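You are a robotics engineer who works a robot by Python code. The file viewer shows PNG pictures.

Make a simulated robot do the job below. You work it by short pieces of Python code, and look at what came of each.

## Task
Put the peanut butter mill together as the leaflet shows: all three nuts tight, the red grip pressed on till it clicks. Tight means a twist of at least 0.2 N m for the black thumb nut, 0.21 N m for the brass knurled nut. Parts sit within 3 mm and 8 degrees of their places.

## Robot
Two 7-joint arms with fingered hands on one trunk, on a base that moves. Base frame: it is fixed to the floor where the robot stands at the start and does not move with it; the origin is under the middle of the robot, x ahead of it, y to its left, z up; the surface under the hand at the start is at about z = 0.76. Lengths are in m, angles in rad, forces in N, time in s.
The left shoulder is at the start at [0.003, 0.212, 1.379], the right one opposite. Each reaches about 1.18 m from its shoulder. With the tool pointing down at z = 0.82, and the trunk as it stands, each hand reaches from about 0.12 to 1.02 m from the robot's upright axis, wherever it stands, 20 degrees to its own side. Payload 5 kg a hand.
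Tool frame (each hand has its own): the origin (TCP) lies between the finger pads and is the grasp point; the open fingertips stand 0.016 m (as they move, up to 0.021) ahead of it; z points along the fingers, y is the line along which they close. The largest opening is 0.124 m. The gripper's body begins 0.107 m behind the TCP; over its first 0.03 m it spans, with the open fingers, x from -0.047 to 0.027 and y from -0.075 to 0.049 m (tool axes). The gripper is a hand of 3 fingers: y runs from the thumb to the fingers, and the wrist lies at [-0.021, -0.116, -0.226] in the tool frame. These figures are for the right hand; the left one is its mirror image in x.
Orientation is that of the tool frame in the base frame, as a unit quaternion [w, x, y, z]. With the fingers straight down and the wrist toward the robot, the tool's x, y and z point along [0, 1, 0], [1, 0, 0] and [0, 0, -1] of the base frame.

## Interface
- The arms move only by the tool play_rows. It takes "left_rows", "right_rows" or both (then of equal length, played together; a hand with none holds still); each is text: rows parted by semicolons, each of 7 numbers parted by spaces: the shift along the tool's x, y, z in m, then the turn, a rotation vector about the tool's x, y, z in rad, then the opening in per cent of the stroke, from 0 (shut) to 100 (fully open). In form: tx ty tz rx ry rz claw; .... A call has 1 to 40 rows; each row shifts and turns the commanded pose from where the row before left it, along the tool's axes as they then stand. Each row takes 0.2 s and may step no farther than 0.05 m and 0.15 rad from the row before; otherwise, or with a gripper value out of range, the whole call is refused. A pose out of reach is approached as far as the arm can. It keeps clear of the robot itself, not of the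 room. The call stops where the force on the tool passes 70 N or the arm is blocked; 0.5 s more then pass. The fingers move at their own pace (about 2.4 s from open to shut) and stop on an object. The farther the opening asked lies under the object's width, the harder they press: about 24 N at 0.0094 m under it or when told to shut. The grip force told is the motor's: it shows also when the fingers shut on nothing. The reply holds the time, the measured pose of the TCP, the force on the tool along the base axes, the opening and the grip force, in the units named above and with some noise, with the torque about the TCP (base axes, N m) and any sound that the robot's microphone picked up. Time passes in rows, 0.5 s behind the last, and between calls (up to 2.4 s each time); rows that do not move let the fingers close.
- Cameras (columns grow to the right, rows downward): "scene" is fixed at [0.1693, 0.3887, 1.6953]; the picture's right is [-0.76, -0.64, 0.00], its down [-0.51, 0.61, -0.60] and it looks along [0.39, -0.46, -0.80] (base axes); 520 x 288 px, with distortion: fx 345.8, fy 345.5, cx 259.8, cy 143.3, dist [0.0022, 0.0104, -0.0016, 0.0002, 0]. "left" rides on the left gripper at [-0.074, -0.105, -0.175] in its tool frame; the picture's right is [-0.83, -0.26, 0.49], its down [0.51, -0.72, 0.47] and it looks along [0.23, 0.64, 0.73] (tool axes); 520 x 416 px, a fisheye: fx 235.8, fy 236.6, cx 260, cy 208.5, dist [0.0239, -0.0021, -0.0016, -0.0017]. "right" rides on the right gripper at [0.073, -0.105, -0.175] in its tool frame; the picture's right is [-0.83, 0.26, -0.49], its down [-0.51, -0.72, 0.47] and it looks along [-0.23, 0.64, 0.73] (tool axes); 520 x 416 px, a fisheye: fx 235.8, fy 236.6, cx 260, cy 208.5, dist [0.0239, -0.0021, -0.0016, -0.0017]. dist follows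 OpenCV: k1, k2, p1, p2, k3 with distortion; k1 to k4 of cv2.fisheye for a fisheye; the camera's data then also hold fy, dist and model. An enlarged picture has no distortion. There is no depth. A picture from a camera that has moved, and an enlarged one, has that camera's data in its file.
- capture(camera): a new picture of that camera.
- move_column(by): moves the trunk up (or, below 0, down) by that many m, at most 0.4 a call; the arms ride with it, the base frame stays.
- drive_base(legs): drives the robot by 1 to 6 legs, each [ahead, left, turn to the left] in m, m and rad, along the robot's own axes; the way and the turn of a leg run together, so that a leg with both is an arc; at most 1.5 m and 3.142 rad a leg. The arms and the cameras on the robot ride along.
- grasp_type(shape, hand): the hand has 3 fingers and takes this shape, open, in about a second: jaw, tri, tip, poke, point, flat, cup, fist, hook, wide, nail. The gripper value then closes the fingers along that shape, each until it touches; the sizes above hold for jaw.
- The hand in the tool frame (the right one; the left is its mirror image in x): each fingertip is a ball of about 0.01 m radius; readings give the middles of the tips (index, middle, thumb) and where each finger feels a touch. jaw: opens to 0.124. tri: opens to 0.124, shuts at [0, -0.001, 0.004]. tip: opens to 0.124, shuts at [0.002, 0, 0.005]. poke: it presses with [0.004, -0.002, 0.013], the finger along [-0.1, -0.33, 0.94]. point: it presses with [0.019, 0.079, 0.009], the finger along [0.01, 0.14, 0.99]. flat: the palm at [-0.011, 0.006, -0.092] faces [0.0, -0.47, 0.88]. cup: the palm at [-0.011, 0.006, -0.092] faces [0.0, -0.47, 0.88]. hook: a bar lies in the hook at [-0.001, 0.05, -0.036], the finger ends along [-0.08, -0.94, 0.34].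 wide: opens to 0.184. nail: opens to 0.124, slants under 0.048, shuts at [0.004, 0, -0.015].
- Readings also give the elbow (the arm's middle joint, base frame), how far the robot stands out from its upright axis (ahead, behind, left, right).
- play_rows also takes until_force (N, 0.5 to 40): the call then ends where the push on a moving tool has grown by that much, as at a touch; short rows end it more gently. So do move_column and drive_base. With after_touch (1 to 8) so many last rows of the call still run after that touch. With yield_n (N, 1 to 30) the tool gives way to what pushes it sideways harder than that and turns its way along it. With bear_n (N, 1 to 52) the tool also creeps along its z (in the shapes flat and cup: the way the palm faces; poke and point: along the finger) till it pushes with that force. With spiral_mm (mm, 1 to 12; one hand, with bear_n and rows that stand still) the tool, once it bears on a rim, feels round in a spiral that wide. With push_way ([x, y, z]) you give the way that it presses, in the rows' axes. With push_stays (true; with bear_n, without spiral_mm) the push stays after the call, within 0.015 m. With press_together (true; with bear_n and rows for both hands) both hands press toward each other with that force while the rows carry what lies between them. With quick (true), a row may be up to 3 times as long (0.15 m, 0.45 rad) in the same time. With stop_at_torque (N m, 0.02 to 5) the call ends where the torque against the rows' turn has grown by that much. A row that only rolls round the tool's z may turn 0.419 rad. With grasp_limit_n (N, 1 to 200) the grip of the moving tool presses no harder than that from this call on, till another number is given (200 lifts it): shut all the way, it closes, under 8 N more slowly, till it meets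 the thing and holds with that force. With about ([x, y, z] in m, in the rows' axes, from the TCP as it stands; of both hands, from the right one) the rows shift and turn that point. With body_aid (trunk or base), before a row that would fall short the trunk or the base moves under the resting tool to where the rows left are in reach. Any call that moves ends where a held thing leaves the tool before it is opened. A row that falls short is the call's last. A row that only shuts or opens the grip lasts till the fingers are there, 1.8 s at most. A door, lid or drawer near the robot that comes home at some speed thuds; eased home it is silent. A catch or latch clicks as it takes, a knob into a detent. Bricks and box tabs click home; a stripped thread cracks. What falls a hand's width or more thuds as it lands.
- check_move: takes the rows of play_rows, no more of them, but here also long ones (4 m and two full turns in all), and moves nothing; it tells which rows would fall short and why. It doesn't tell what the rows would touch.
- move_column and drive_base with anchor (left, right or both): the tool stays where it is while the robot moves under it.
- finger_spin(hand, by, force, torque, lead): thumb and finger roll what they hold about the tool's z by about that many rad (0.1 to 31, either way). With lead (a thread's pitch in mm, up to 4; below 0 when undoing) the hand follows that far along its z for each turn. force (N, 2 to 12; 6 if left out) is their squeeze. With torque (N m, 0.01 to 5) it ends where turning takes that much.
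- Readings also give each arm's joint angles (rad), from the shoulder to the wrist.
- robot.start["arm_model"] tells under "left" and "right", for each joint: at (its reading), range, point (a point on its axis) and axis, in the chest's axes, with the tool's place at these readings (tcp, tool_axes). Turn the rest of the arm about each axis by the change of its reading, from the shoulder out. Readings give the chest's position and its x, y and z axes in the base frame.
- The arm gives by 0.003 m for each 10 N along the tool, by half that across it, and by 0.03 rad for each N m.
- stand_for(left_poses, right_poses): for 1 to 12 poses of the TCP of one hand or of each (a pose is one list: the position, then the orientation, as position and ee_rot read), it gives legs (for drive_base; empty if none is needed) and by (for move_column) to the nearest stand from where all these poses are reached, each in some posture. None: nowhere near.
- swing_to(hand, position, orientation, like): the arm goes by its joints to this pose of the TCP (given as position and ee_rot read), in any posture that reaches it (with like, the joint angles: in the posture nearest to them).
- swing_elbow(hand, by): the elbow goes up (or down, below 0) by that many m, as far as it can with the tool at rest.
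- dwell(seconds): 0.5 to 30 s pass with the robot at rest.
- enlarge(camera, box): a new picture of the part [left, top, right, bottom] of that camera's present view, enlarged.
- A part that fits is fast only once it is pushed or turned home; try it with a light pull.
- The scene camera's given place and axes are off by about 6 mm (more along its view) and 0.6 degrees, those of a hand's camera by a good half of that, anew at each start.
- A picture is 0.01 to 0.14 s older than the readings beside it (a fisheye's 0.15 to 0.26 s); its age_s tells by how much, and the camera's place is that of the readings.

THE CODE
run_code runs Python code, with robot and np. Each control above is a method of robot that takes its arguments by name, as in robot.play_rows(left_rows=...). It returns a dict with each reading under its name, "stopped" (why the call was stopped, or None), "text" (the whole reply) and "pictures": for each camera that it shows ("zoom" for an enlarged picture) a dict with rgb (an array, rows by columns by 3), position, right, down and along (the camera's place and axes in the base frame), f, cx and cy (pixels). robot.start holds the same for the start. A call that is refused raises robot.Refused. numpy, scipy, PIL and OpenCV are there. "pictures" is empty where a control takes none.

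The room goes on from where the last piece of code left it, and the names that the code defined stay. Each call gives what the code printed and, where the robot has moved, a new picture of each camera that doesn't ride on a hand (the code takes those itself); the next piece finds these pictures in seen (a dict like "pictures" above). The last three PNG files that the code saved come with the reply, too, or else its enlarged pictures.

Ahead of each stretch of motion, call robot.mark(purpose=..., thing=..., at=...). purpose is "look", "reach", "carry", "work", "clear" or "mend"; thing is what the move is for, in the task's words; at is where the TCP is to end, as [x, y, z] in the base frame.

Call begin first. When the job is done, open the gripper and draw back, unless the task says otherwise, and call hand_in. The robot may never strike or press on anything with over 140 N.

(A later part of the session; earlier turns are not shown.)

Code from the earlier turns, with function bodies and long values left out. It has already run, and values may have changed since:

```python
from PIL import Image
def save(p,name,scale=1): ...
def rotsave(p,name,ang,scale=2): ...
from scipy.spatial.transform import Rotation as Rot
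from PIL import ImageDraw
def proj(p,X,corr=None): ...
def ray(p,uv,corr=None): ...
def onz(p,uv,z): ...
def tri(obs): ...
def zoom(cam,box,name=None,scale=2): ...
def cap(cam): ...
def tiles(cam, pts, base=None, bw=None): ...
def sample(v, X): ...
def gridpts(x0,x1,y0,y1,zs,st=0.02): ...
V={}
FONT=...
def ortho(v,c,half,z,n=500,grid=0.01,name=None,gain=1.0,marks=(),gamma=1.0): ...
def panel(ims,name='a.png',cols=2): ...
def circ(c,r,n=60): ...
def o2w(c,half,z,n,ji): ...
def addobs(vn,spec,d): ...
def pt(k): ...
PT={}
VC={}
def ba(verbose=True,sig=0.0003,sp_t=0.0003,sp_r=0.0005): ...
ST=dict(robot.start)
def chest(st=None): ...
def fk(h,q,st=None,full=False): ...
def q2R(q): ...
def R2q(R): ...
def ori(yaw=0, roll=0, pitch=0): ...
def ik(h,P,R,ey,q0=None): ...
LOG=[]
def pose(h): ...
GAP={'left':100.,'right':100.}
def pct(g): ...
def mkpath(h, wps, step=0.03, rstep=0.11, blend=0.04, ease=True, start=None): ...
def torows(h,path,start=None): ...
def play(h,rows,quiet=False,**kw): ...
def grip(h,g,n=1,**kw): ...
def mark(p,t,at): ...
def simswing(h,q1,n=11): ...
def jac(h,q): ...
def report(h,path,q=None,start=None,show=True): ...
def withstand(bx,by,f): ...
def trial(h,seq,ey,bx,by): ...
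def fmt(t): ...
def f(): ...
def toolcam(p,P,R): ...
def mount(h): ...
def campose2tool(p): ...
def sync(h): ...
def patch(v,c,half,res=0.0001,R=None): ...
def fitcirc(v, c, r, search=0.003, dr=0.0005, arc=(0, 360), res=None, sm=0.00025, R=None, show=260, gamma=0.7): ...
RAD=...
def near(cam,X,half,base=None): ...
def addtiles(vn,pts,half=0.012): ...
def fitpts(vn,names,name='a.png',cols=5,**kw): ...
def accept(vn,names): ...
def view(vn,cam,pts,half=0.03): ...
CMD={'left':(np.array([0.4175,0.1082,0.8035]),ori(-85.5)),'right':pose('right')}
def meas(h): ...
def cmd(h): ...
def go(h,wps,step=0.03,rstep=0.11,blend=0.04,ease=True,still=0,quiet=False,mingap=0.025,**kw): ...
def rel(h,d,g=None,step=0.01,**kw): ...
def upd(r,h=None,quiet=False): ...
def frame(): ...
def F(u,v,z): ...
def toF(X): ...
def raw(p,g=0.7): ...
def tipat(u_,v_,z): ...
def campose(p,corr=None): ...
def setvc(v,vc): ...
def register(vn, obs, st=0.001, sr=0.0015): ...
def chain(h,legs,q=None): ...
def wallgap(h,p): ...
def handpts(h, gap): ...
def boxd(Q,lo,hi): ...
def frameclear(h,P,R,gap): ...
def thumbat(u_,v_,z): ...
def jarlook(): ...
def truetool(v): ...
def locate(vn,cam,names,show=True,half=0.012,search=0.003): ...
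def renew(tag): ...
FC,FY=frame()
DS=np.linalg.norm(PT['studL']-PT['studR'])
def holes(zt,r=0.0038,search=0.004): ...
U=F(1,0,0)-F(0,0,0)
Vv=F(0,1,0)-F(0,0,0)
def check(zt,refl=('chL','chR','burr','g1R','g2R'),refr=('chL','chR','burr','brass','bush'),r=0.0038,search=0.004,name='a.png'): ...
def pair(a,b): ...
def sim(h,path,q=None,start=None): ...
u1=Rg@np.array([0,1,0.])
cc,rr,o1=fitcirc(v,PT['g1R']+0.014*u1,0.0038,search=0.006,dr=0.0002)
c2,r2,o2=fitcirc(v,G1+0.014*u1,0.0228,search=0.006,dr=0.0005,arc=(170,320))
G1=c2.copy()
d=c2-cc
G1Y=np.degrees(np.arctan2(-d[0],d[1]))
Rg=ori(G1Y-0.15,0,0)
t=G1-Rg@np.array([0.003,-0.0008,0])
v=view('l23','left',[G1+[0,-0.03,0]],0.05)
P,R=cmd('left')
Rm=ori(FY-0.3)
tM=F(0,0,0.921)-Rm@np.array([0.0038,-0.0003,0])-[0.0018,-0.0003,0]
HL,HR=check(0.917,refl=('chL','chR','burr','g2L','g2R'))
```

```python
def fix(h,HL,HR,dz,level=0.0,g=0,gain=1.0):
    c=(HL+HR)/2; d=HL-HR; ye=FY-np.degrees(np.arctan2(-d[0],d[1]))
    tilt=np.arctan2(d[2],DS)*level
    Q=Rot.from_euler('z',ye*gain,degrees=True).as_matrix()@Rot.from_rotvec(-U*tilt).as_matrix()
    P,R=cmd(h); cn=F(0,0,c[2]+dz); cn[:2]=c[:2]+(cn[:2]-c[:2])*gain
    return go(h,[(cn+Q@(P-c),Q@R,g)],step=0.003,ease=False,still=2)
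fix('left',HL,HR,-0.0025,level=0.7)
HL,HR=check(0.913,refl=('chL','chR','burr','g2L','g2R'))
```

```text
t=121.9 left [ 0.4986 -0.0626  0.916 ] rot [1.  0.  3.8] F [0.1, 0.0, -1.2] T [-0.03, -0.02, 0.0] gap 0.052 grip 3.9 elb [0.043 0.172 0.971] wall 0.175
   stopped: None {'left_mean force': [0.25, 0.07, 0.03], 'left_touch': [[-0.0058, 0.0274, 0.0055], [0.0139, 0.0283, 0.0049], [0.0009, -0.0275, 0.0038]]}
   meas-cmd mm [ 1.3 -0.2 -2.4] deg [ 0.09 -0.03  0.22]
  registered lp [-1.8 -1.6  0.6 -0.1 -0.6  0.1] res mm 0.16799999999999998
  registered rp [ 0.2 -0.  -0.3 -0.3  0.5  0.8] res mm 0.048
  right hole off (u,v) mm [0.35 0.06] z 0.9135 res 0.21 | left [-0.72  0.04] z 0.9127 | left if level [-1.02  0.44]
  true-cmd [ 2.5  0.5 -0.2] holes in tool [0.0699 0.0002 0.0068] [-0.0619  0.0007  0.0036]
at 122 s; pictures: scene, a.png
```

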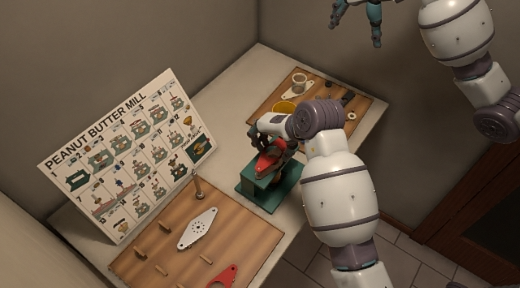

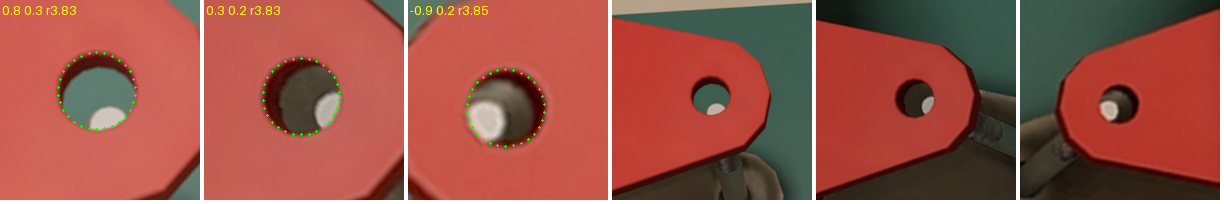

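```python
P,R=cmd('left')
go('left',[([P[0]+0.0002,P[1],0.8842],None,0)],step=0.005,ease=False,until_force=2.5)
if cmd('left')[0][2]<0.889:
    mark('clear','red gasket',cmd('left')[0]+[0,0,0.05])
    grip('left',58)
def seat(z):
    l=view('lq','left',[F(0,-0.05,z)],0.04); s=view('sq','scene',[F(0,0.04,z)],0.04)
    panel([raw(l['tiles'][0]),raw(s['tiles'][0]).resize((936,520)).crop((100,0,836,520))])
seat(0.875)
```

```text
t=124.2 left [ 0.4992 -0.0623  0.8849] rot [ 1.1 -0.1  3.7] F [0.4, 0.5, 1.3] T [-0.02, -0.03, -0.04] gap 0.052 grip 3.5 elb [0.031 0.174 0.964] wall 0.173
   stopped: stopped in row 7 (left hand): the force on the tool changed by as much as was asked; the commanded pose now lies on the row's line, as far along as the tool got {'left_touch': [[-0.0086, 0.0304, 0.0068], [0.0143, 0.0285, 0.0036], [0.0015, -0.0279, 0.0046]]}
   meas-cmd mm [1.7 0.1 0. ] deg [ 0.18 -0.11  0.13]
t=125.5 left [ 0.4992 -0.0623  0.8849] rot [1.  0.  3.7] F [-0.3, -0.7, 0.5] T [-0.01, -0.02, 0.03] gap 0.0707 grip 0.0 elb [0.031 0.175 0.966] wall 0.172
   stopped: None {'left_mean force': [0.23, 0.03, 0.35]}
at 126 s; pictures: scene, a.png
```

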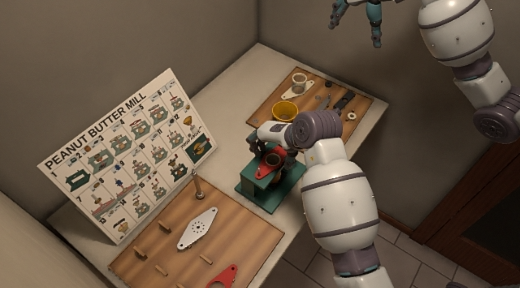

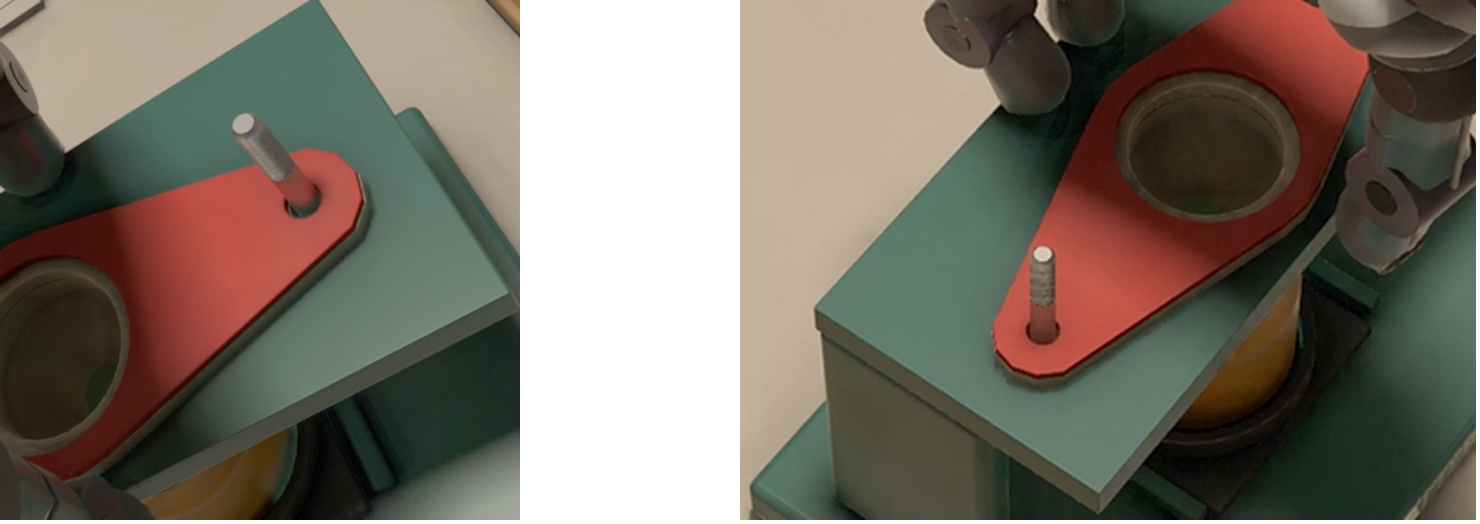

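```python
PC,PY=pair('plL','plR'); print(PC,PY)
Rg=ori(PY-0.15); t=PC-Rg@np.array([0.0033,-0.0008,0])-[0.0008,0,0]
mark('reach','grinding plate',[t[0],t[1],0.7825])
P,R=cmd('left')
wp=[(P+[0,0.004,0.048],None,58),([0.535,0.17,0.925],Rg,58),([t[0],t[1],0.85],None,58),([t[0],t[1],0.794],None,58)]
report('left',mkpath('left',wp,start=cmd('left')),None,cmd('left'))
go('left',wp,step=[0.02,0.032,0.028,0.018],blend=[0.025,0.06,0.02],mingap=0.03)
go('left',[([t[0],t[1],0.777],None,58)],step=0.004,ease=False,until_force=1.5)
print(ST['left_fingertips'])
if cmd('left')[0][2]<0.785:
    grip('left',0,grasp_limit_n=7); print(ST['left_fingertips'])
v=view('l23','left',[PC+[0,-0.03,0]],0.05)
panel([raw(v['tiles'][0]),ortho(v,PC+[0,-0.025,0],0.055,PC[2],520,0.01)])
```

```text
[0.554  0.2018 0.7787] 4.462183672308607
  sim: rows 15 elbow gap 0.039 wrist gap 0.177 joint margin 0.47 end elbow [0.005 0.293 0.993] q [ 0.52  0.45 -0.32  1.44  0.32 -1.09  0.35]
t=129.3 left [0.5549 0.1976 0.7945] rot [0.2 0.1 4.1] F [0.7, 0.0, 1.0] T [0.02, 0.0, 0.0] gap 0.0709 grip 0.1 elb [0.005 0.287 0.988] wall 0.059
   meas-cmd mm [ 0.7 -0.9  0.5] deg [ 0.24  0.09 -0.18]
t=130.9 left [0.5552 0.1985 0.7815] rot [ 0.2 -0.1  4.1] F [-0.2, -0.5, 0.1] T [0.01, -0.05, 0.0] gap 0.0715 grip 0.1 elb [0.002 0.282 0.984] wall 0.063
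   stopped: stopped in row 5 (left hand): the force on the tool changed by as much as was asked; the commanded pose now lies on the row's line, as far along as the tool got {'left_touch': [[-0.0141, 0.0492, 0.016], None, None]}
   meas-cmd mm [ 1. -0.  0.] deg [ 0.25 -0.07 -0.18]
[[-0.0088, 0.0452, 0.0053], [0.0158, 0.0451, 0.0038], [-0.0004, -0.0475, 0.0044]]
t=131.6 left [0.5552 0.1986 0.7818] rot [ 0.2 -0.1  4.1] F [-0.4, 0.2, 1.2] T [0.0, 0.02, 0.02] gap 0.0605 grip 0.0 elb [0.002 0.284 0.982] wall 0.061
   stopped: None {'left_mean force': [-0.12, -0.08, 0.7], 'left_touch': [[-0.0144, 0.0394, 0.0157], None, [-0.0046, -0.0464, 0.0169]]}
[[-0.0091, 0.0378, 0.0055], [0.0163, 0.0386, 0.0045], [0.0001, -0.0405, 0.0041]]
at 132 s; pictures: scene, a.png
```

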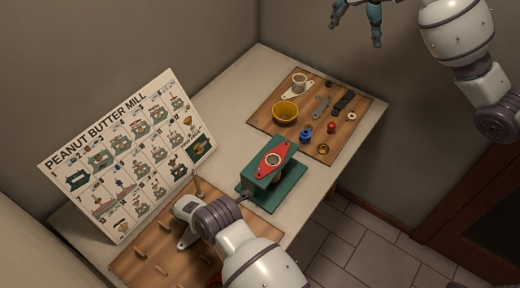

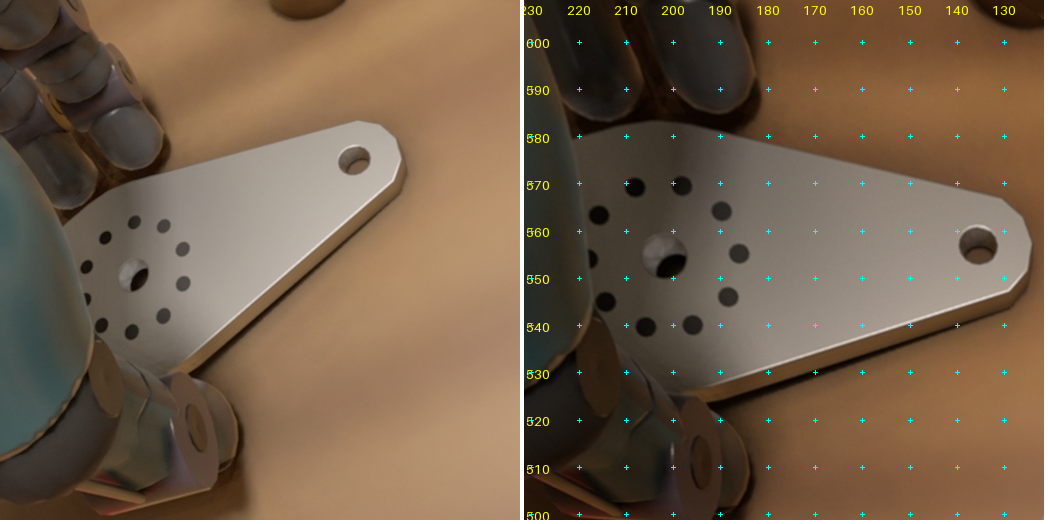

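```python
play('left',['0 0 -0.0004 0 0 0 0']+['0 0 0 0 0 0 0']*3,grasp_limit_n=7); CMD['left']=(cmd('left')[0]+[0,0,0.0004],cmd('left')[1])
print(ST['left_fingertips'])
```

```text
t=132.7 left [0.5548 0.1982 0.7808] rot [ 0.2 -0.1  4.1] F [0.4, -0.3, 0.5] T [-0.03, -0.08, 0.02] gap 0.0503 grip 7.2 elb [0.001 0.283 0.984] wall 0.062
   stopped: None {'left_mean force': [0.16, 0.02, 0.47], 'left_touch': [[-0.0074, 0.0282, 0.007], [0.0138, 0.0269, 0.0043], [0.0008, -0.0292, 0.0043]]}
[[-0.0083, 0.0332, 0.0053], [0.0164, 0.0348, 0.0045], [0.0003, -0.0383, 0.0039]]
at 133 s; pictures: scene
```

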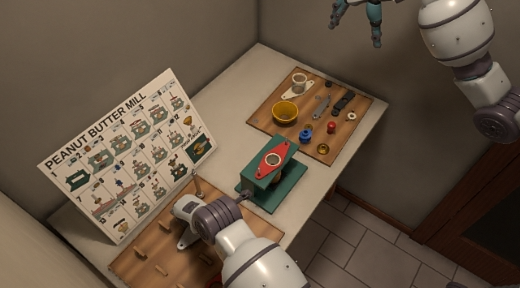

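```python
P,R=cmd('left'); Rm=Rot.from_rotvec(-U*np.radians(4.0)).as_matrix()@ori(FY-0.1)
tM=F(0,0,0.924)-Rm@np.array([0.0035,-0.0015,0.003])-[0.0022,0.0003,0]
mark('carry','grinding plate',[tM[0],tM[1],0.885])
go('left',[(P+[-0.002,0.002,0.035],None,0),([0.515,0.165,0.935],Rm,0),([tM[0],tM[1]+0.012,0.946],None,0),(tM,None,0)],step=[0.009,0.028,0.028,0.008],blend=[0.015,0.05,0.012],still=2)
print(ST['left_fingertips'])
HL,HR=check(0.924,refl=('chL','chR','burr','g2L','g2R'),r=0.004,search=0.006)
```

```text
t=137.1 left [ 0.5013 -0.0624  0.9275] rot [-3.7  0.   3.3] F [0.3, 0.1, -2.0] T [-0.05, 0.0, 0.0] gap 0.0504 grip 7.1 elb [0.041 0.18  0.969] wall 0.167
   stopped: None {'left_mean force': [-0.08, 0.1, -2.85], 'left_touch': [[-0.0054, 0.0269, 0.0058], [0.013, 0.0261, 0.0047], [0.0016, -0.0297, 0.0056]]}
   meas-cmd mm [ 1.5 -1.1  0.3] deg [ 0.27  0.13 -0.08]
[[-0.0077, 0.0335, 0.0048], [0.0151, 0.0337, 0.0044], [0.0003, -0.0383, 0.0039]]
  registered lp [-0.2 -2.2 -0.1 -1.1 -1.5 -0.2] res mm 0.132
  registered rp [ 0.3  0.2  0.1 -0.3  0.4  0.8] res mm 0.12
  right hole off (u,v) mm [ 0.45 -0.32] z 0.9238 res 0.16 | left [ 0.94 -0.43] z 0.9186 | left if level [-1.12  2.31]
  true-cmd [1.8 0.3 0.6] holes in tool [ 0.0692 -0.0004  0.0047] [-0.0626 -0.0004  0.0081]
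at 137 s; pictures: scene, a.png
```

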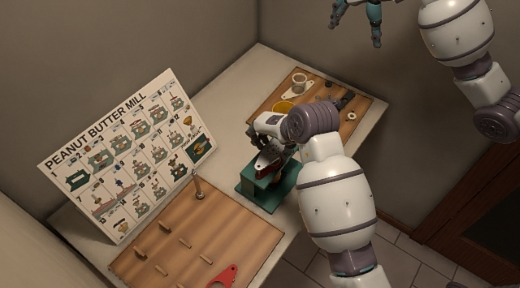

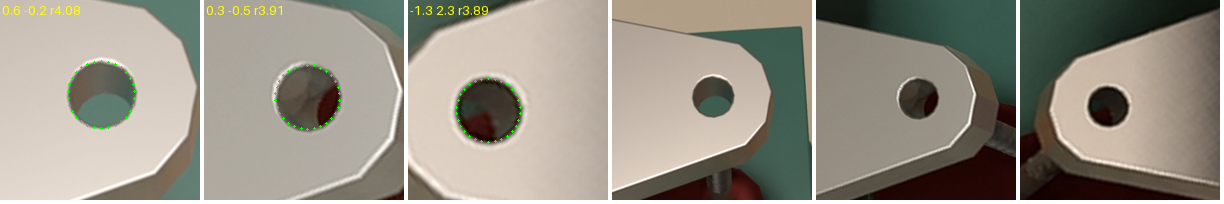

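```python
fix('left',HL,HR,-0.0035,level=1.0)
HL,HR=check(0.9175,refl=('chL','chR','burr','g2L','g2R'),r=0.004)
```

```text
t=138.0 left [ 0.5006 -0.0608  0.9233] rot [-1.5  0.   3.6] F [-0.3, 0.6, -2.8] T [-0.01, 0.03, -0.04] gap 0.0504 grip 6.9 elb [0.038 0.178 0.97 ] wall 0.169
   stopped: None {'left_mean force': [-0.32, 0.7, -2.65], 'left_touch': [[-0.0068, 0.0267, 0.0046], [0.0138, 0.0268, 0.0042], [0.0005, -0.0298, 0.0052]]}
   meas-cmd mm [ 1.5  0.4 -0.3] deg [0.24 0.06 0.04]
  registered lp [ 0.6 -0.8  0.3 -0.9 -0.4 -1. ] res mm 0.16799999999999998
  registered rp [ 0.1  0.2  0.2 -0.7  0.3  0.7] res mm 0.036
  right hole off (u,v) mm [-0.33 -0.45] z 0.9175 res 0.07 | left [-0.37 -0.46] z 0.9180 | left if level [-0.16 -0.74]
  true-cmd [ 1.6 -0.2 -0.2] holes in tool [ 0.0692 -0.0004  0.0036] [-0.0626 -0.0006  0.0075]
at 138 s; pictures: scene, a.png
```

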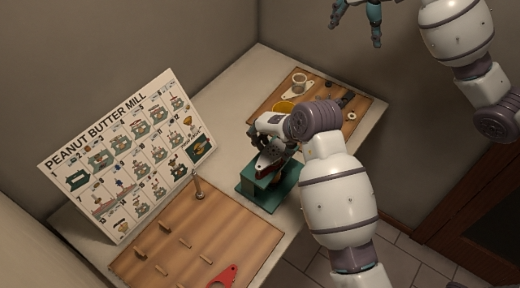

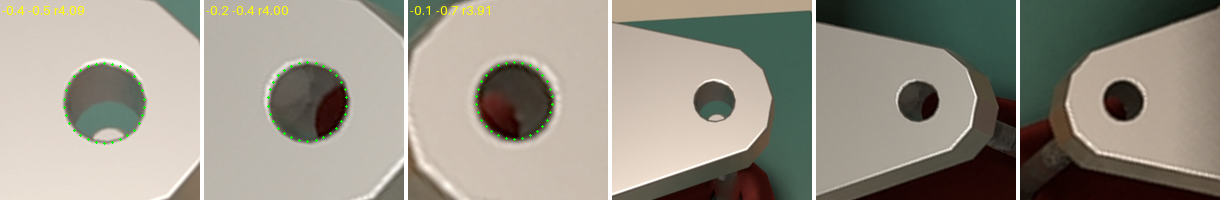

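```python
P,R=cmd('left'); d=0.0003*U+0.0004*Vv
go('left',[(P+d+[0,0,-0.002],None,0),([P[0]+d[0],P[1]+d[1],0.884],None,0)],step=0.005,blend=0,ease=False,until_force=3)
if cmd('left')[0][2]<0.891:
    mark('clear','grinding plate',cmd('left')[0]+[0,0,0.05])
    grip('left',58)
seat(0.88)
```

```text
t=140.3 left [ 0.4998 -0.0605  0.8876] rot [-1.5  0.   3.6] F [-0.5, -0.5, -1.0] T [-0.01, -0.01, -0.01] gap 0.0503 grip 6.9 elb [0.029 0.176 0.962] wall 0.171
   stopped: stopped in row 8 (left hand): the force on the tool changed by as much as was asked; the commanded pose now lies on the row's line, as far along as the tool got {'left_touch': [[-0.0056, 0.0263, 0.005], [0.0142, 0.0267, 0.005], [0.0015, -0.0296, 0.0054]]}
   meas-cmd mm [0.4 0.3 0. ] deg [0.24 0.06 0.04]
t=141.7 left [ 0.4997 -0.0605  0.8876] rot [-1.5  0.   3.6] F [0.0, -0.9, 0.0] T [-0.01, -0.01, -0.01] gap 0.0706 grip 0.1 elb [0.029 0.176 0.962] wall 0.171
   stopped: None {'left_mean force': [-0.16, -0.21, -0.37]}
at 142 s; pictures: scene, a.png
```

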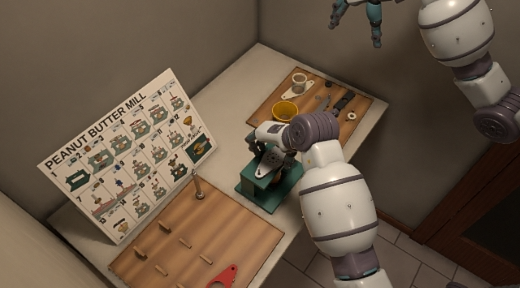

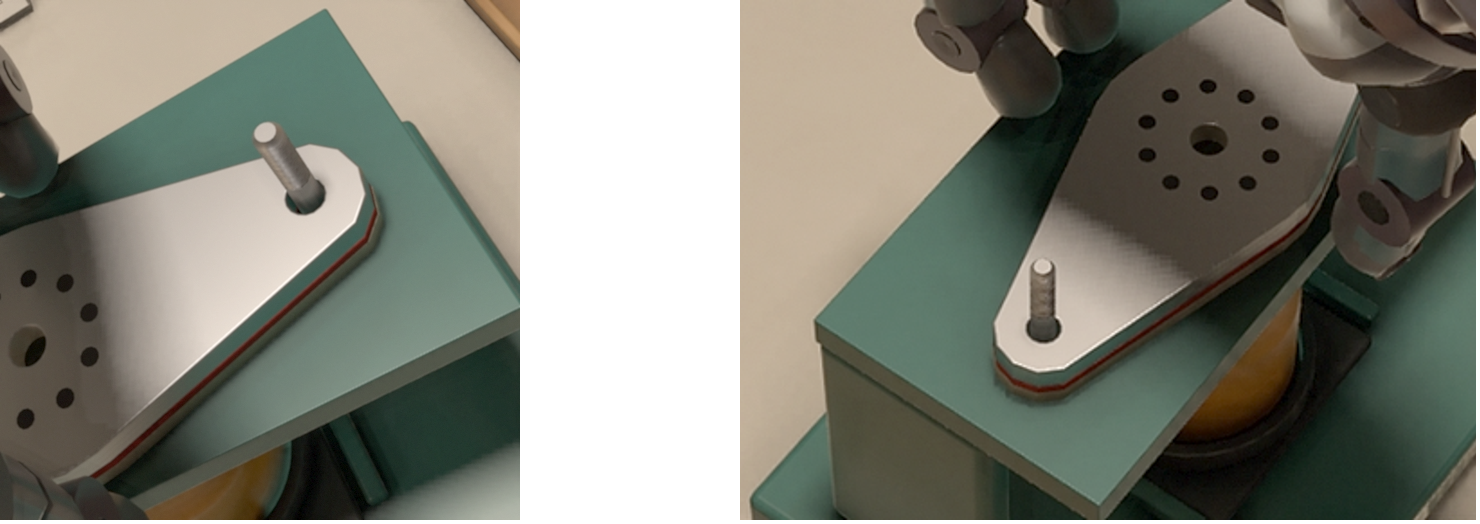

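```python
PT['mC']=F(0,0,0.882); RAD['mC']=0.0046
ims=locate('l30','left',['chL','chR','burr','g2L','g2R','studR']); addtiles('l30',[PT['mC'],[0.355,0.29,0.775]],0.025)
ims+=fitpts('l30',['mC'],None,show=200,dr=0.0002); view('s30','scene',[PT['mC'],PT['studL']],0.015); ims+=fitpts('s30',['mC','studL'],None,show=200,dr=0.0002)
accept('l30',['chL','chR','burr','g2L','g2R','studR','mC']); accept('s30',['mC','studL'])
for v in V.values():
    if 'vc' in v: setvc(v,np.zeros(6))
ba(['studL','studR','mC','g2L','g2R','shaft'],sp_t=0.001,sp_r=0.0015); FC,FY=frame(); print(FC,FY,toF(PT['mC'])); U=F(1,0,0)-F(0,0,0); Vv=F(0,1,0)-F(0,0,0); DS=np.linalg.norm(PT['studL']-PT['studR'])
for vn in VC: setvc(V[vn],VC[vn])
panel(ims,'a.png',9)
panel([ortho(V[vn],[0.375,0.28,0],0.05,0.772,520,0.01,gamma=0.7) for vn in ['l30','left2','scene2']],'b.png',3)
```

```text
registered l30 [-0.9 -0.2 -0.1 -1.1 -0.8  1.4] res mm 0.252
  true-cmd mm [1.  0.2 0.6] deg [ 0.21 -0.   -0.06]
rms mm 0.16564710826943096 worst [(('left2', 'dBL'), np.float64(0.59)), (('l20', 'shaft'), np.float64(0.57)), (('left3', 'dBR'), np.float64(0.51)), (('left0', 'lf4'), np.float64(0.51)), (('left4', 'dFL'), np.float64(0.44))]
scene [-1.9348  0.3158  5.5734 -7.8874 -0.4139 -2.5918] sd [1.5723 1.5313 1.8172 1.4166 1.6579 1.6006]
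left [ 1.9366 -0.4901 -2.8751 -5.6391 -0.9392  6.1795] sd [0.7902 0.8524 0.8582 1.514  1.4325 1.6476]
right [-0.6734  3.513   0.3986  1.2782  0.2635 -1.6731] sd [1.4966 1.4271 1.3046 2.0488 1.9001 1.9628]
studL [0.4963 0.0079 0.9082] [0.9 0.8 0.7]
studR [ 0.5044 -0.1238  0.9082] [1.  0.9 0.7]
mC [ 0.5    -0.0581  0.8817] [1.  0.9 0.8]
g2L [0.3922 0.3538 0.7783] [0.9 1.  0.6]
g2R [0.4028 0.2222 0.7783] [0.9 0.8 0.6]
shaft [0.626  0.1262 0.9168] [0.9 0.8 0.7]
[ 0.5004 -0.0579  0.9082] 3.5289082363767728 [-0.0004 -0.0001  0.8817]
at 142 s; pictures: a.png, b.png
```

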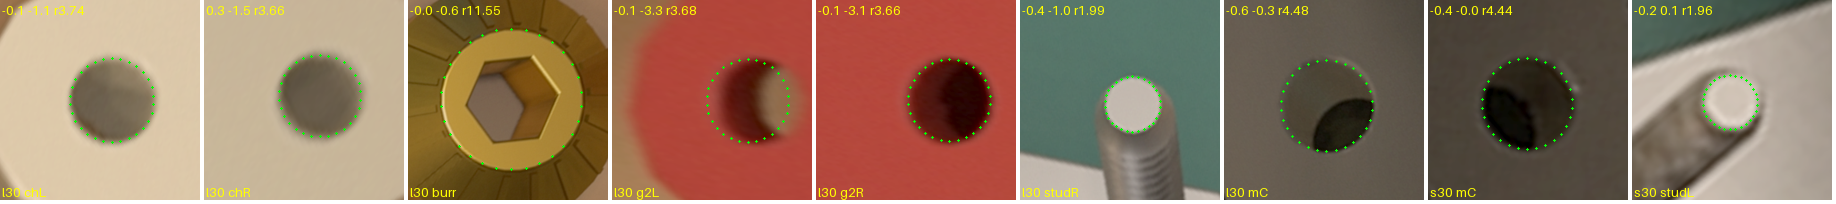

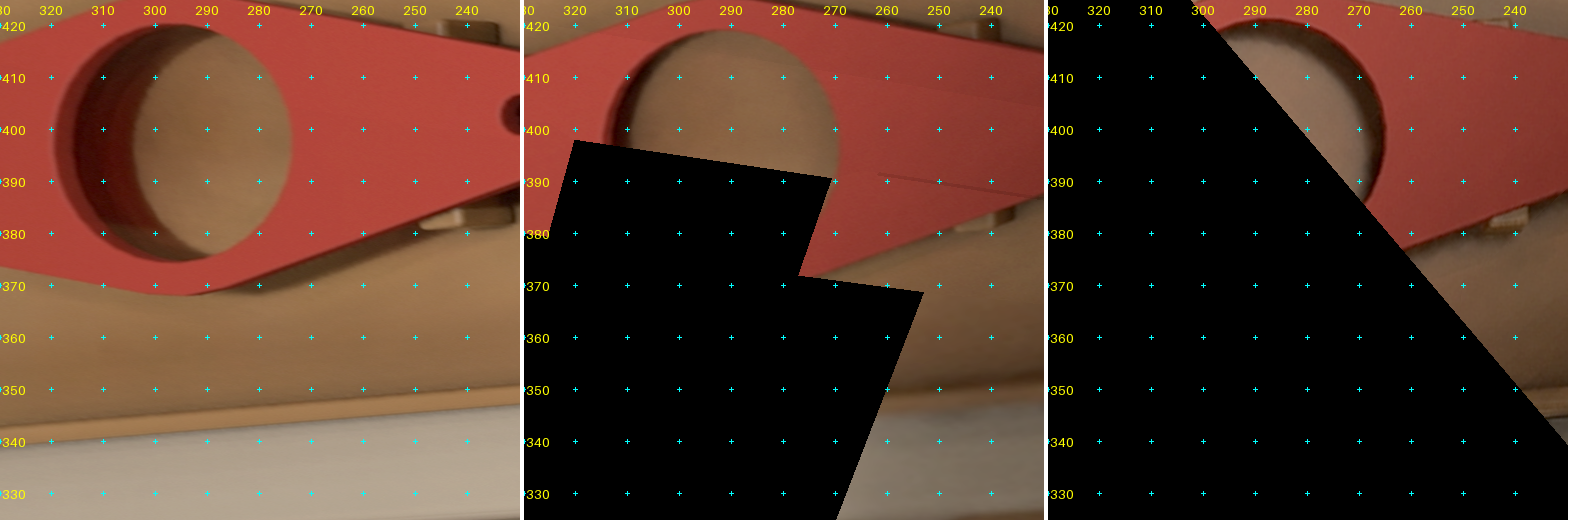

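```python
G2,G2Y=pair('g2L','g2R'); Rg=ori(G2Y-0.1); t=G2-Rg@np.array([0.003,-0.0017,0]); print(G2,G2Y)
mark('reach','second red gasket',[t[0],t[1],0.7825])
P,R=cmd('left')
go('left',[(P+[0,0.004,0.045],None,58),([0.445,0.125,0.92],Rg,50)],step=[0.02,0.032],blend=0.025,mingap=0.03)
upd(robot.swing_elbow(hand='left',by=-0.05),'left'); print(ST['left_joint angles'])
go('left',[([t[0],t[1]-0.012,0.85],None,49),([t[0]-0.0008,t[1],0.802],None,49)],step=[0.03,0.016],blend=0.03,still=2,mingap=0.03)
view('l31','left',[G2],0.03)
ims=locate('l31','left',['g2R','shaft']); addtiles('l31',[[0.37,0.27,0.775]],0.04)
P,R=truetool(V['l31']); print('thumb',P+R@ST['left_fingertips'][2])
panel(ims+[ortho(V['l31'],[0.385,0.27,0],0.05,0.778,400,0.01)],cols=3)
```

```text
[0.3975 0.288  0.7783] 4.622869499865856
t=144.2 left [0.4449 0.1248 0.9226] rot [-0.2  0.1  4.6] F [-0.8, -0.4, 0.8] T [0.03, 0.0, 0.0] gap 0.0619 grip 0.0 elb [-0.047  0.303  0.97 ] wall 0.039
   meas-cmd mm [-0.1 -0.2  2.6] deg [-0.25  0.07  0.1 ]
t=145.7 left [0.443  0.1252 0.9218] rot [-0.2  0.1  4.6] F [0.0, 0.7, -0.5] T [0.0, -0.01, 0.0] gap 0.0622 grip 0.0 elb [-0.054  0.178  0.926] wall 0.164
[0.349, 0.175, -0.04, 1.953, 0.099, -1.532, 0.168]
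t=148.3 left [0.3988 0.2853 0.8043] rot [0.  0.  4.4] F [-0.2, 0.3, 0.0] T [-0.02, 0.0, -0.01] gap 0.0609 grip 0.0 elb [-0.15   0.263  0.93 ] wall 0.073
   stopped: None {'left_mean force': [0.01, 0.29, -0.59]}
   meas-cmd mm [0.2 0.1 2.3] deg [-0.   -0.   -0.15]
  registered l31 [-0.6  0.  -0.4  0.3 -0.2  0.5] res mm 0.012
  true-cmd mm [-0.5  0.7  1.5] deg [ 0.05  0.05 -0.13]
thumb [0.3575 0.2825 0.7997]
at 148 s; pictures: scene, a.png
```

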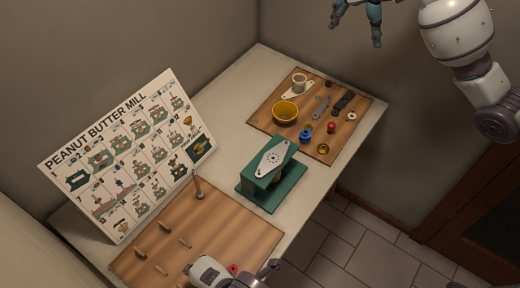

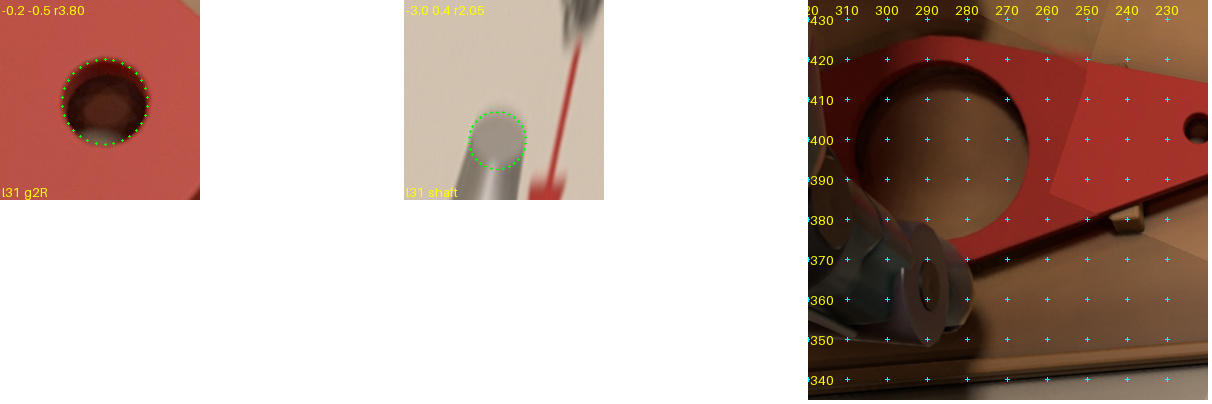

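```python
P,R=cmd('left')
go('left',[([P[0],P[1]-0.0005,0.777],None,49)],step=0.004,ease=False,until_force=1.5,mingap=0.03)
assert cmd('left')[0][2]<0.7845
play('left',['0 0 -0.0003 0 0 0 0']+['0 0 0 0 0 0 0']*4,grasp_limit_n=4); CMD['left']=(cmd('left')[0]+[0,0,0.0003],cmd('left')[1]); print(ST['left_fingertips'])
assert all(x is not None for x in ST['left_touch']) and 0.049<ST['left_finger_gap']<0.055
P,R=cmd('left'); Rm=ori(FY-0.1)
tM=F(0,0,0.921)-Rm@np.array([0.0035,0,0])-[0.0022,0.0004,0]
mark('carry','second red gasket',[tM[0],tM[1],0.888])
go('left',[(P+[0,0,0.03],None,0),([0.45,0.17,0.93],Rm,0),([tM[0],tM[1]+0.012,0.94],None,0),(tM,None,0)],step=[0.009,0.028,0.028,0.008],blend=[0.015,0.08,0.012],still=2)
print(ST['left_fingertips'])
RL=('chL','chR','burr','shaft'); 
HL,HR=check(0.917,refl=('chL','chR','burr','wA'))
```

```text
t=150.4 left [0.399  0.2851 0.7825] rot [0.2 0.  4.4] F [-0.7, -0.9, 0.1] T [-0.02, -0.02, 0.02] gap 0.0604 grip 0.0 elb [-0.154  0.259  0.929] wall 0.077
   stopped: stopped in row 7 (left hand): the force on the tool changed by as much as was asked; the commanded pose now lies on the row's line, as far along as the tool got {'left_touch': [None, [0.0097, 0.0392, 0.0161], None]}
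   meas-cmd mm [ 0.4  0.3 -0. ] deg [ 0.16  0.01 -0.15]
t=152.2 left [0.3989 0.2851 0.7824] rot [ 0.1 -0.1  4.4] F [-0.6, 0.0, -0.4] T [0.01, -0.05, -0.03] gap 0.0524 grip 4.1 elb [-0.152  0.257  0.93 ] wall 0.079
   stopped: None {'left_mean force': [0.11, -0.11, 0.42], 'left_touch': [[-0.0073, 0.0273, 0.0063], [0.0134, 0.0273, 0.0052], [0.0011, -0.0293, 0.004]]}
[[-0.0088, 0.0341, 0.0059], [0.0154, 0.0348, 0.0051], [-0.0001, -0.0384, 0.0032]]
t=157.1 left [ 0.4984 -0.0636  0.9192] rot [ 0.2 -0.1  3.5] F [0.4, 0.6, -0.4] T [0.04, -0.02, -0.01] gap 0.0515 grip 3.4 elb [0.046 0.188 0.975] wall 0.160
   stopped: None {'left_mean force': [-0.21, -0.16, -0.42], 'left_touch': [[-0.0055, 0.0274, 0.0049], [0.0134, 0.0269, 0.0044], [0.0004, -0.0292, 0.0047]]}
   meas-cmd mm [ 0.  -1.8 -1.8] deg [ 0.25 -0.07  0.06]
[[-0.0088, 0.0341, 0.0059], [0.0154, 0.0348, 0.0051], [-0.0008, -0.0384, 0.0036]]
  registered lp [ 0.2 -1.1 -0.4 -0.6 -0.9  1.4] res mm 0.072
  registered rp [ 0.3  0.1 -0.  -0.2  0.7  0.7] res mm 0.144
  right hole off (u,v) mm [-0.53 -1.16] z 0.9167 res 0.13 | left [-2.33 -1.19] z 0.9141 | left if level [-3.33  0.16]
  true-cmd [ 0.4 -0.9 -0. ] holes in tool [ 0.0694 -0.0005  0.0072] [-0.0624  0.0014  0.0039]
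at 157 s; pictures: scene, a.png
```

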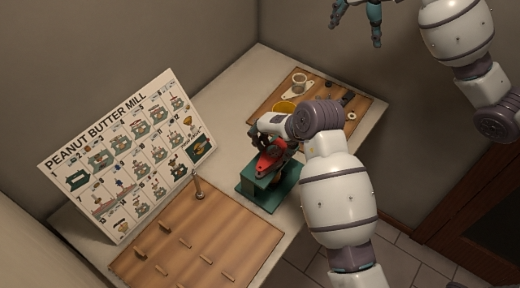

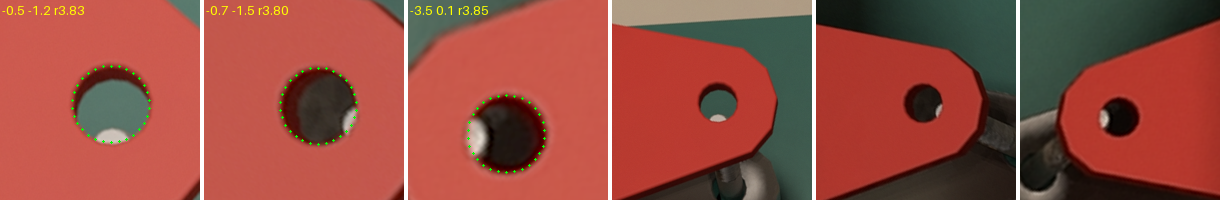

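```python
fix('left',HL,HR,-0.002,level=0.9)
HL,HR=check(0.9135,refl=('chL','chR','burr','wA'),name='b.png')
eL=toF(HL)[:2]-[0,DS/2]; eR=toF(HR)[:2]-[0,-DS/2]
if max(np.linalg.norm(eL),np.linalg.norm(eR))<1.3e-3:
    P,R=cmd('left'); e=(eL+eR)/2; d=-e[0]*U-e[1]*Vv
    go('left',[(P+d+[0,0,-0.001],None,0),([P[0]+d[0],P[1]+d[1],0.8865],None,0)],step=0.005,blend=0,ease=False,until_force=2)
    if cmd('left')[0][2]<0.893:
        mark('clear','second red gasket',cmd('left')[0]+[0,0,0.05])
        grip('left',58)
    seat(0.884)
```

```text
t=157.9 left [ 0.5008 -0.061   0.9169] rot [ 1.1 -0.1  2.6] F [0.7, -0.2, -0.9] T [0.03, -0.03, -0.04] gap 0.0515 grip 3.8 elb [0.048 0.185 0.979] wall 0.163
   stopped: None {'left_mean force': [0.09, 0.16, -0.38], 'left_touch': [[-0.0058, 0.0273, 0.0052], [0.0125, 0.0272, 0.0053], [0.0, -0.0294, 0.0047]]}
   meas-cmd mm [ 1.1 -0.3 -2.1] deg [ 0.03 -0.11 -0.05]
  registered lp [ 0.4 -0.3  1.4 -2.5 -1.5  0.2] res mm 0.06
  registered rp [ 0.1 -0.   0.5 -0.8  0.2  0.7] res mm 0.06
  right hole off (u,v) mm [0.68 0.11] z 0.9132 res 0.08 | left [1.14 0.11] z 0.9123 | left if level [0.82 0.53]
  true-cmd [ 1.  -0.8 -1.1] holes in tool [0.0695 0.     0.007 ] [-0.0624  0.0014  0.0035]
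t=159.8 left [ 0.5    -0.0633  0.8936] rot [ 0.9 -0.4  2.8] F [-0.1, -0.1, 20.6] T [0.0, 0.07, 0.06] gap 0.0488 grip 0.0 elb [0.034 0.184 0.972] wall 0.162
   meas-cmd mm [ 1.2 -2.5  7.1] deg [-0.12 -0.43  0.1 ]
t=162.3 left [ 0.5017 -0.0625  0.8982] rot [ 0.9 -0.6  2.8] F [0.4, 0.7, 0.0] T [0.02, -0.01, 0.01] gap 0.0723 grip 0.1 elb [0.038 0.184 0.97 ] wall 0.163
   stopped: None {'left_mean force': [0.08, 0.01, 0.02]}
at 162 s; pictures: scene, b.png, a.png
```

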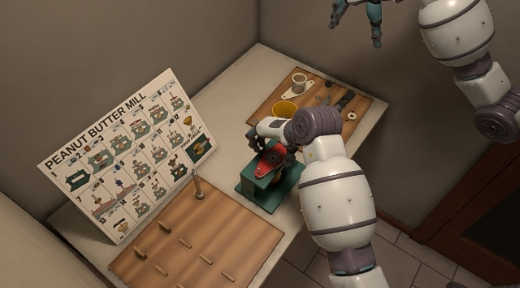

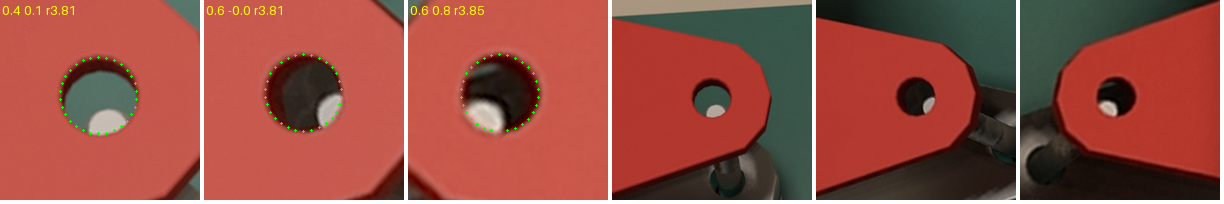

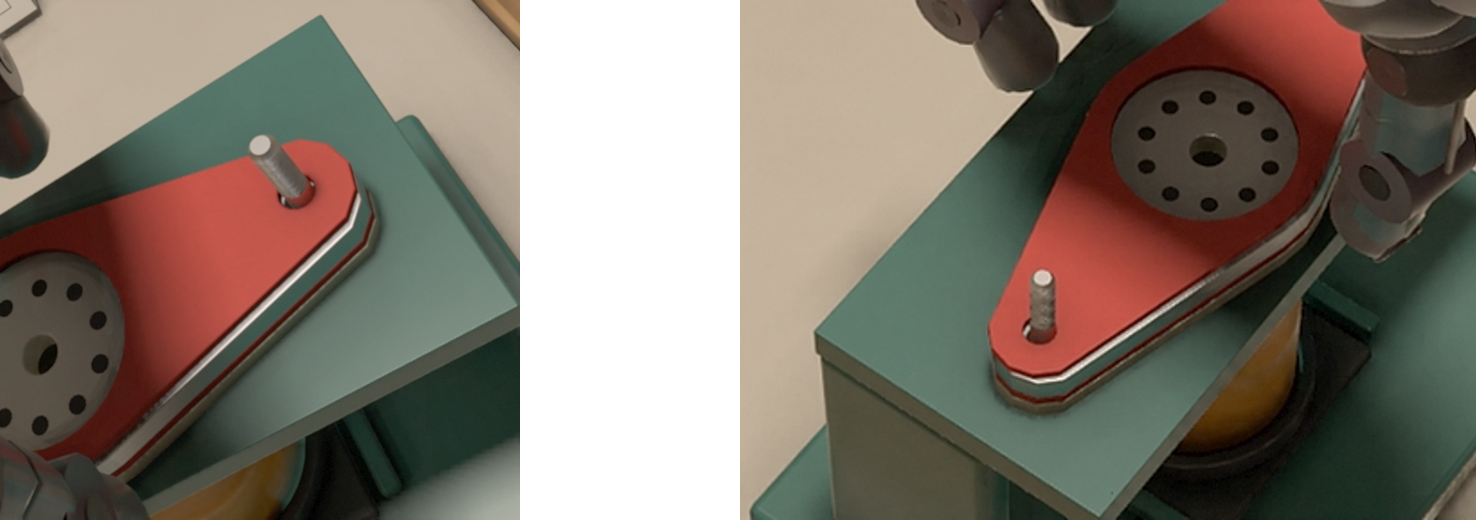

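```python
print(LOG[-2]['text'][-700:])
ims=locate('l32','left',['chL','chR','burr','wA','studR'],search=0.004); P,R=truetool(V['l32']); print(P,meas('left'))
view('s32','scene',[PT['mC'],PT['studL'],[0.626,0.126,0.78],[0.626,0.126,0.9]],0.015); ims+=fitpts('s32',['mC','studL'],None,show=200,dr=0.0002)
panel(ims,'a.png',7)
def side(v,c,half_w,z0,z1,res=0.0002,gamma=0.7,step=0.005):
    # upright plane through c, facing the camera
    C,_=campose(v); n=np.array([c[0]-C[0],c[1]-C[1],0]); n/=np.linalg.norm(n); e=np.array([n[1],-n[0],0])
    W=int(2*half_w/res); H=int((z1-z0)/res); ii,jj=np.mgrid[0:H,0:W]
    X=np.array([c[0],c[1],0])+(-half_w+(jj+.5)*res)[...,None]*e+(z1-(ii+.5)*res)[...,None]*np.array([0,0,1.])
    im=Image.fromarray((255*(sample(v,X)/255.)**gamma).astype(np.uint8)); d=ImageDraw.Draw(im)
    for z in np.arange(np.ceil(z0/step),z1/step)*step:
        i=(z1-z)/res; d.line([0,i,8,i],fill=(255,255,0)); d.line([W/2-1,i,W/2+1,i],fill=(0,255,255))
        if round(z/step)%2==0: d.text((10,i-7),'%.0f'%(z*1000),fill=(255,255,0),font=FONT)
    for x in np.arange(-np.floor(half_w/step),half_w/step)*step: d.line([(x+half_w)/res,0,(x+half_w)/res,6],fill=(255,255,0))
    return im
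SH=PT['shaft']
for vn in ['l32']: addtiles(vn,[[SH[0],SH[1],z] for z in (0.78,0.83,0.88,0.91)],0.02)
panel([side(V[vn],SH,0.022,0.755,0.925) for vn in ['left5','left3','l32','right0']]+[ortho(V['left0'],SH,0.016,z,300,0.005) for z in (0.894,0.903)],'b.png',6)
```

```text
.707, 0.001]
right_contact_force: [0.1, 0.1, 0.3]
right_ft_torque: [0.01, 0.01, -0.03]
right_finger_gap: 0.1235
right_grasp_force: 0.1
right_shape: jaw
right_fingertips: [[0.0091, 0.0714, 0.0041], [-0.0158, 0.0721, 0.0055], [0.0008, -0.0718, 0.002]]
right_joint angles: [0.661, 0.33, 0.0, 1.857, 0.333, -1.744, 0.093]
right_elbow: [0.0658, -0.4827, 1.0138]
left joints allow a turn about the tool's z of: [3.84, -1.745]
trunk travel left (down, up): [-0.563, 0.0]
robot x, y, heading: [-0.2041, -0.1161, -0.002]
stands out: [0.805, 0.26, 0.386, 0.441]
chest position: [-0.2204, -0.1169, 1.381]
chest axes: [[0.9934, 0.0008, -0.1144], [-0.0007, 1.0, 0.0002], [0.1144, -0.0001, 0.9934]]
stops so far: 1
  registered l32 [-0.6 -0.2  0.2 -1.  -0.8  0.6] res mm 0.144
  true-cmd mm [ 3.3 -1.7 12.4] deg [-0.06 -0.55  0.12]
[ 0.5021 -0.0625  0.8989] (array([ 0.5017, -0.0625,  0.8982]), array([[-0.0481,  0.9988,  0.0095],
       [ 0.9987,  0.048 ,  0.0158],
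       [ 0.0153,  0.0103, -0.9998]]))
at 162 s; pictures: a.png, b.png
```

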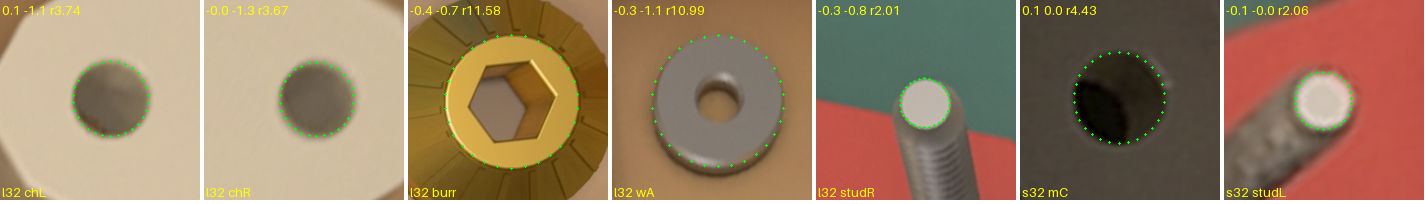

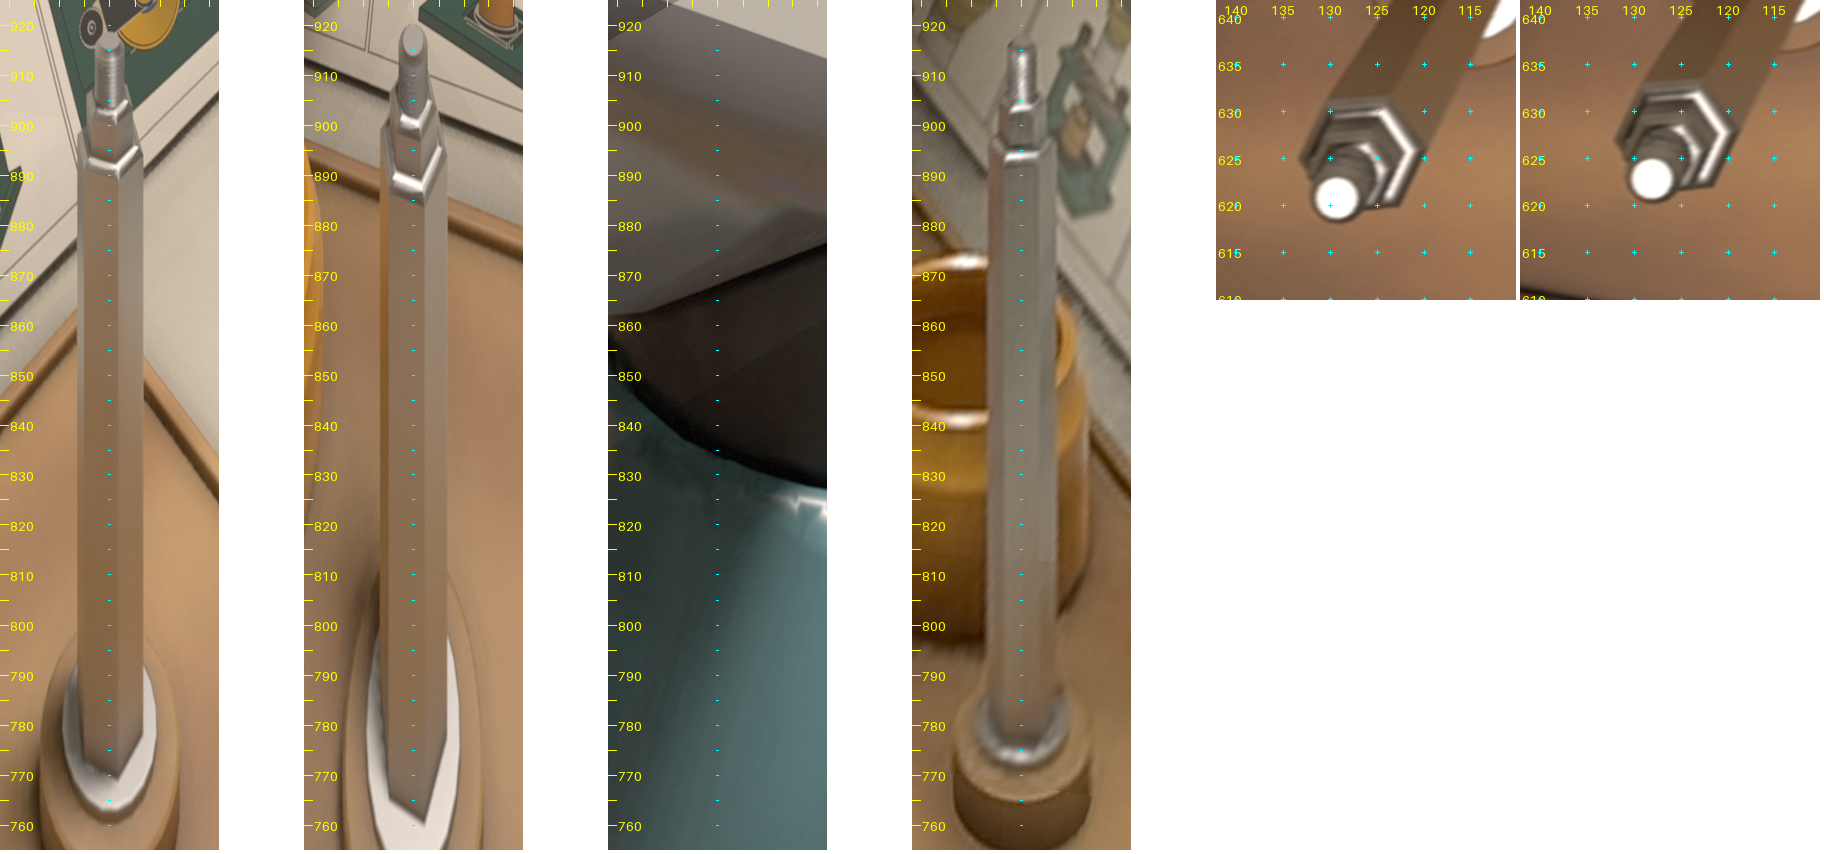

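```python
CMD['left']=(meas('left')[0]-[0.001,-0.0003,0],ori(2.9))
Rg=ori(4.0); t=SH-Rg@np.array([-0.002,0,0]); t[2]=0.880
mark('reach','shaft',t)
P,R=cmd('left')
go('left',[(P+[0,0.003,0.045],None,60),([t[0]-0.01,t[1]-0.01,0.955],Rg,80),([t[0],t[1],0.942],Rg,85)],step=[0.02,0.032,0.02],blend=0.025)
upd(robot.grasp_type(shape='tip',hand='left'),'left'); GAP['left']=100; print(ST['left_fingertips'])
go('left',[([t[0],t[1],0.93],Rg,70),([t[0],t[1],0.880],Rg,26)],step=0.01,still=2); print(ST['left_fingertips'])
ims=locate('l33','left',['wA','studL','mC','studR'],search=0.004)
v=V['l33']; addtiles('l33',[[SH[0],SH[1],0.885]],0.03)
P,R=truetool(v); print('shaft in tool',R.T@(np.array([SH[0],SH[1],0.875])-P))
panel(ims+[raw(v['tiles'][-1]).resize((400,400))],cols=3)
```

```text
t=165.0 left [0.6241 0.1258 0.9326] rot [1.4 0.1 3.5] F [-0.3, 0.1, -0.1] T [-0.01, 0.0, 0.03] gap 0.107 grip 0.1 elb [0.1   0.255 1.04 ] wall 0.096
   meas-cmd mm [-1.7 -2.4 -9.4] deg [ 1.37  0.13 -0.51]
t=165.9 left [0.6243 0.1261 0.9326] rot [1.4 0.1 3.6] F [0.1, 0.2, 0.3] T [-0.02, -0.02, 0.0] gap 0.1163 grip 0.0 elb [0.096 0.255 1.038] wall 0.096
[[0.0003, 0.0705, 0.0031], [0.013, -0.004, -0.0509], [0.0001, -0.0728, 0.0025]]
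t=168.7 left [0.6251 0.1284 0.8703] rot [1.3 0.  3.6] F [0.4, 0.1, -0.1] T [0.02, 0.03, -0.02] gap 0.0317 grip 0.1 elb [0.088 0.246 1.022] wall 0.105
   stopped: None {'left_mean force': [0.06, 0.35, -0.21]}
   meas-cmd mm [-0.7  0.2 -9.7] deg [ 1.3   0.05 -0.35]
[[-0.0021, 0.025, 0.0043], [0.013, -0.0037, -0.0583], [-0.0004, -0.0247, 0.0035]]
no tile [ 0.504 -0.124  0.908] 565 is not a number from 0 to 520
  registered l33 [  3.6   4.5   4.9  -5.2   9.1 -23.7] res mm 2.232
  true-cmd mm [ -4.5  -0.5 -18.9] deg [0.35 0.22 0.55]
shaft in tool [-0.0018  0.0044 -0.0139]
at 169 s; pictures: scene, a.png
```

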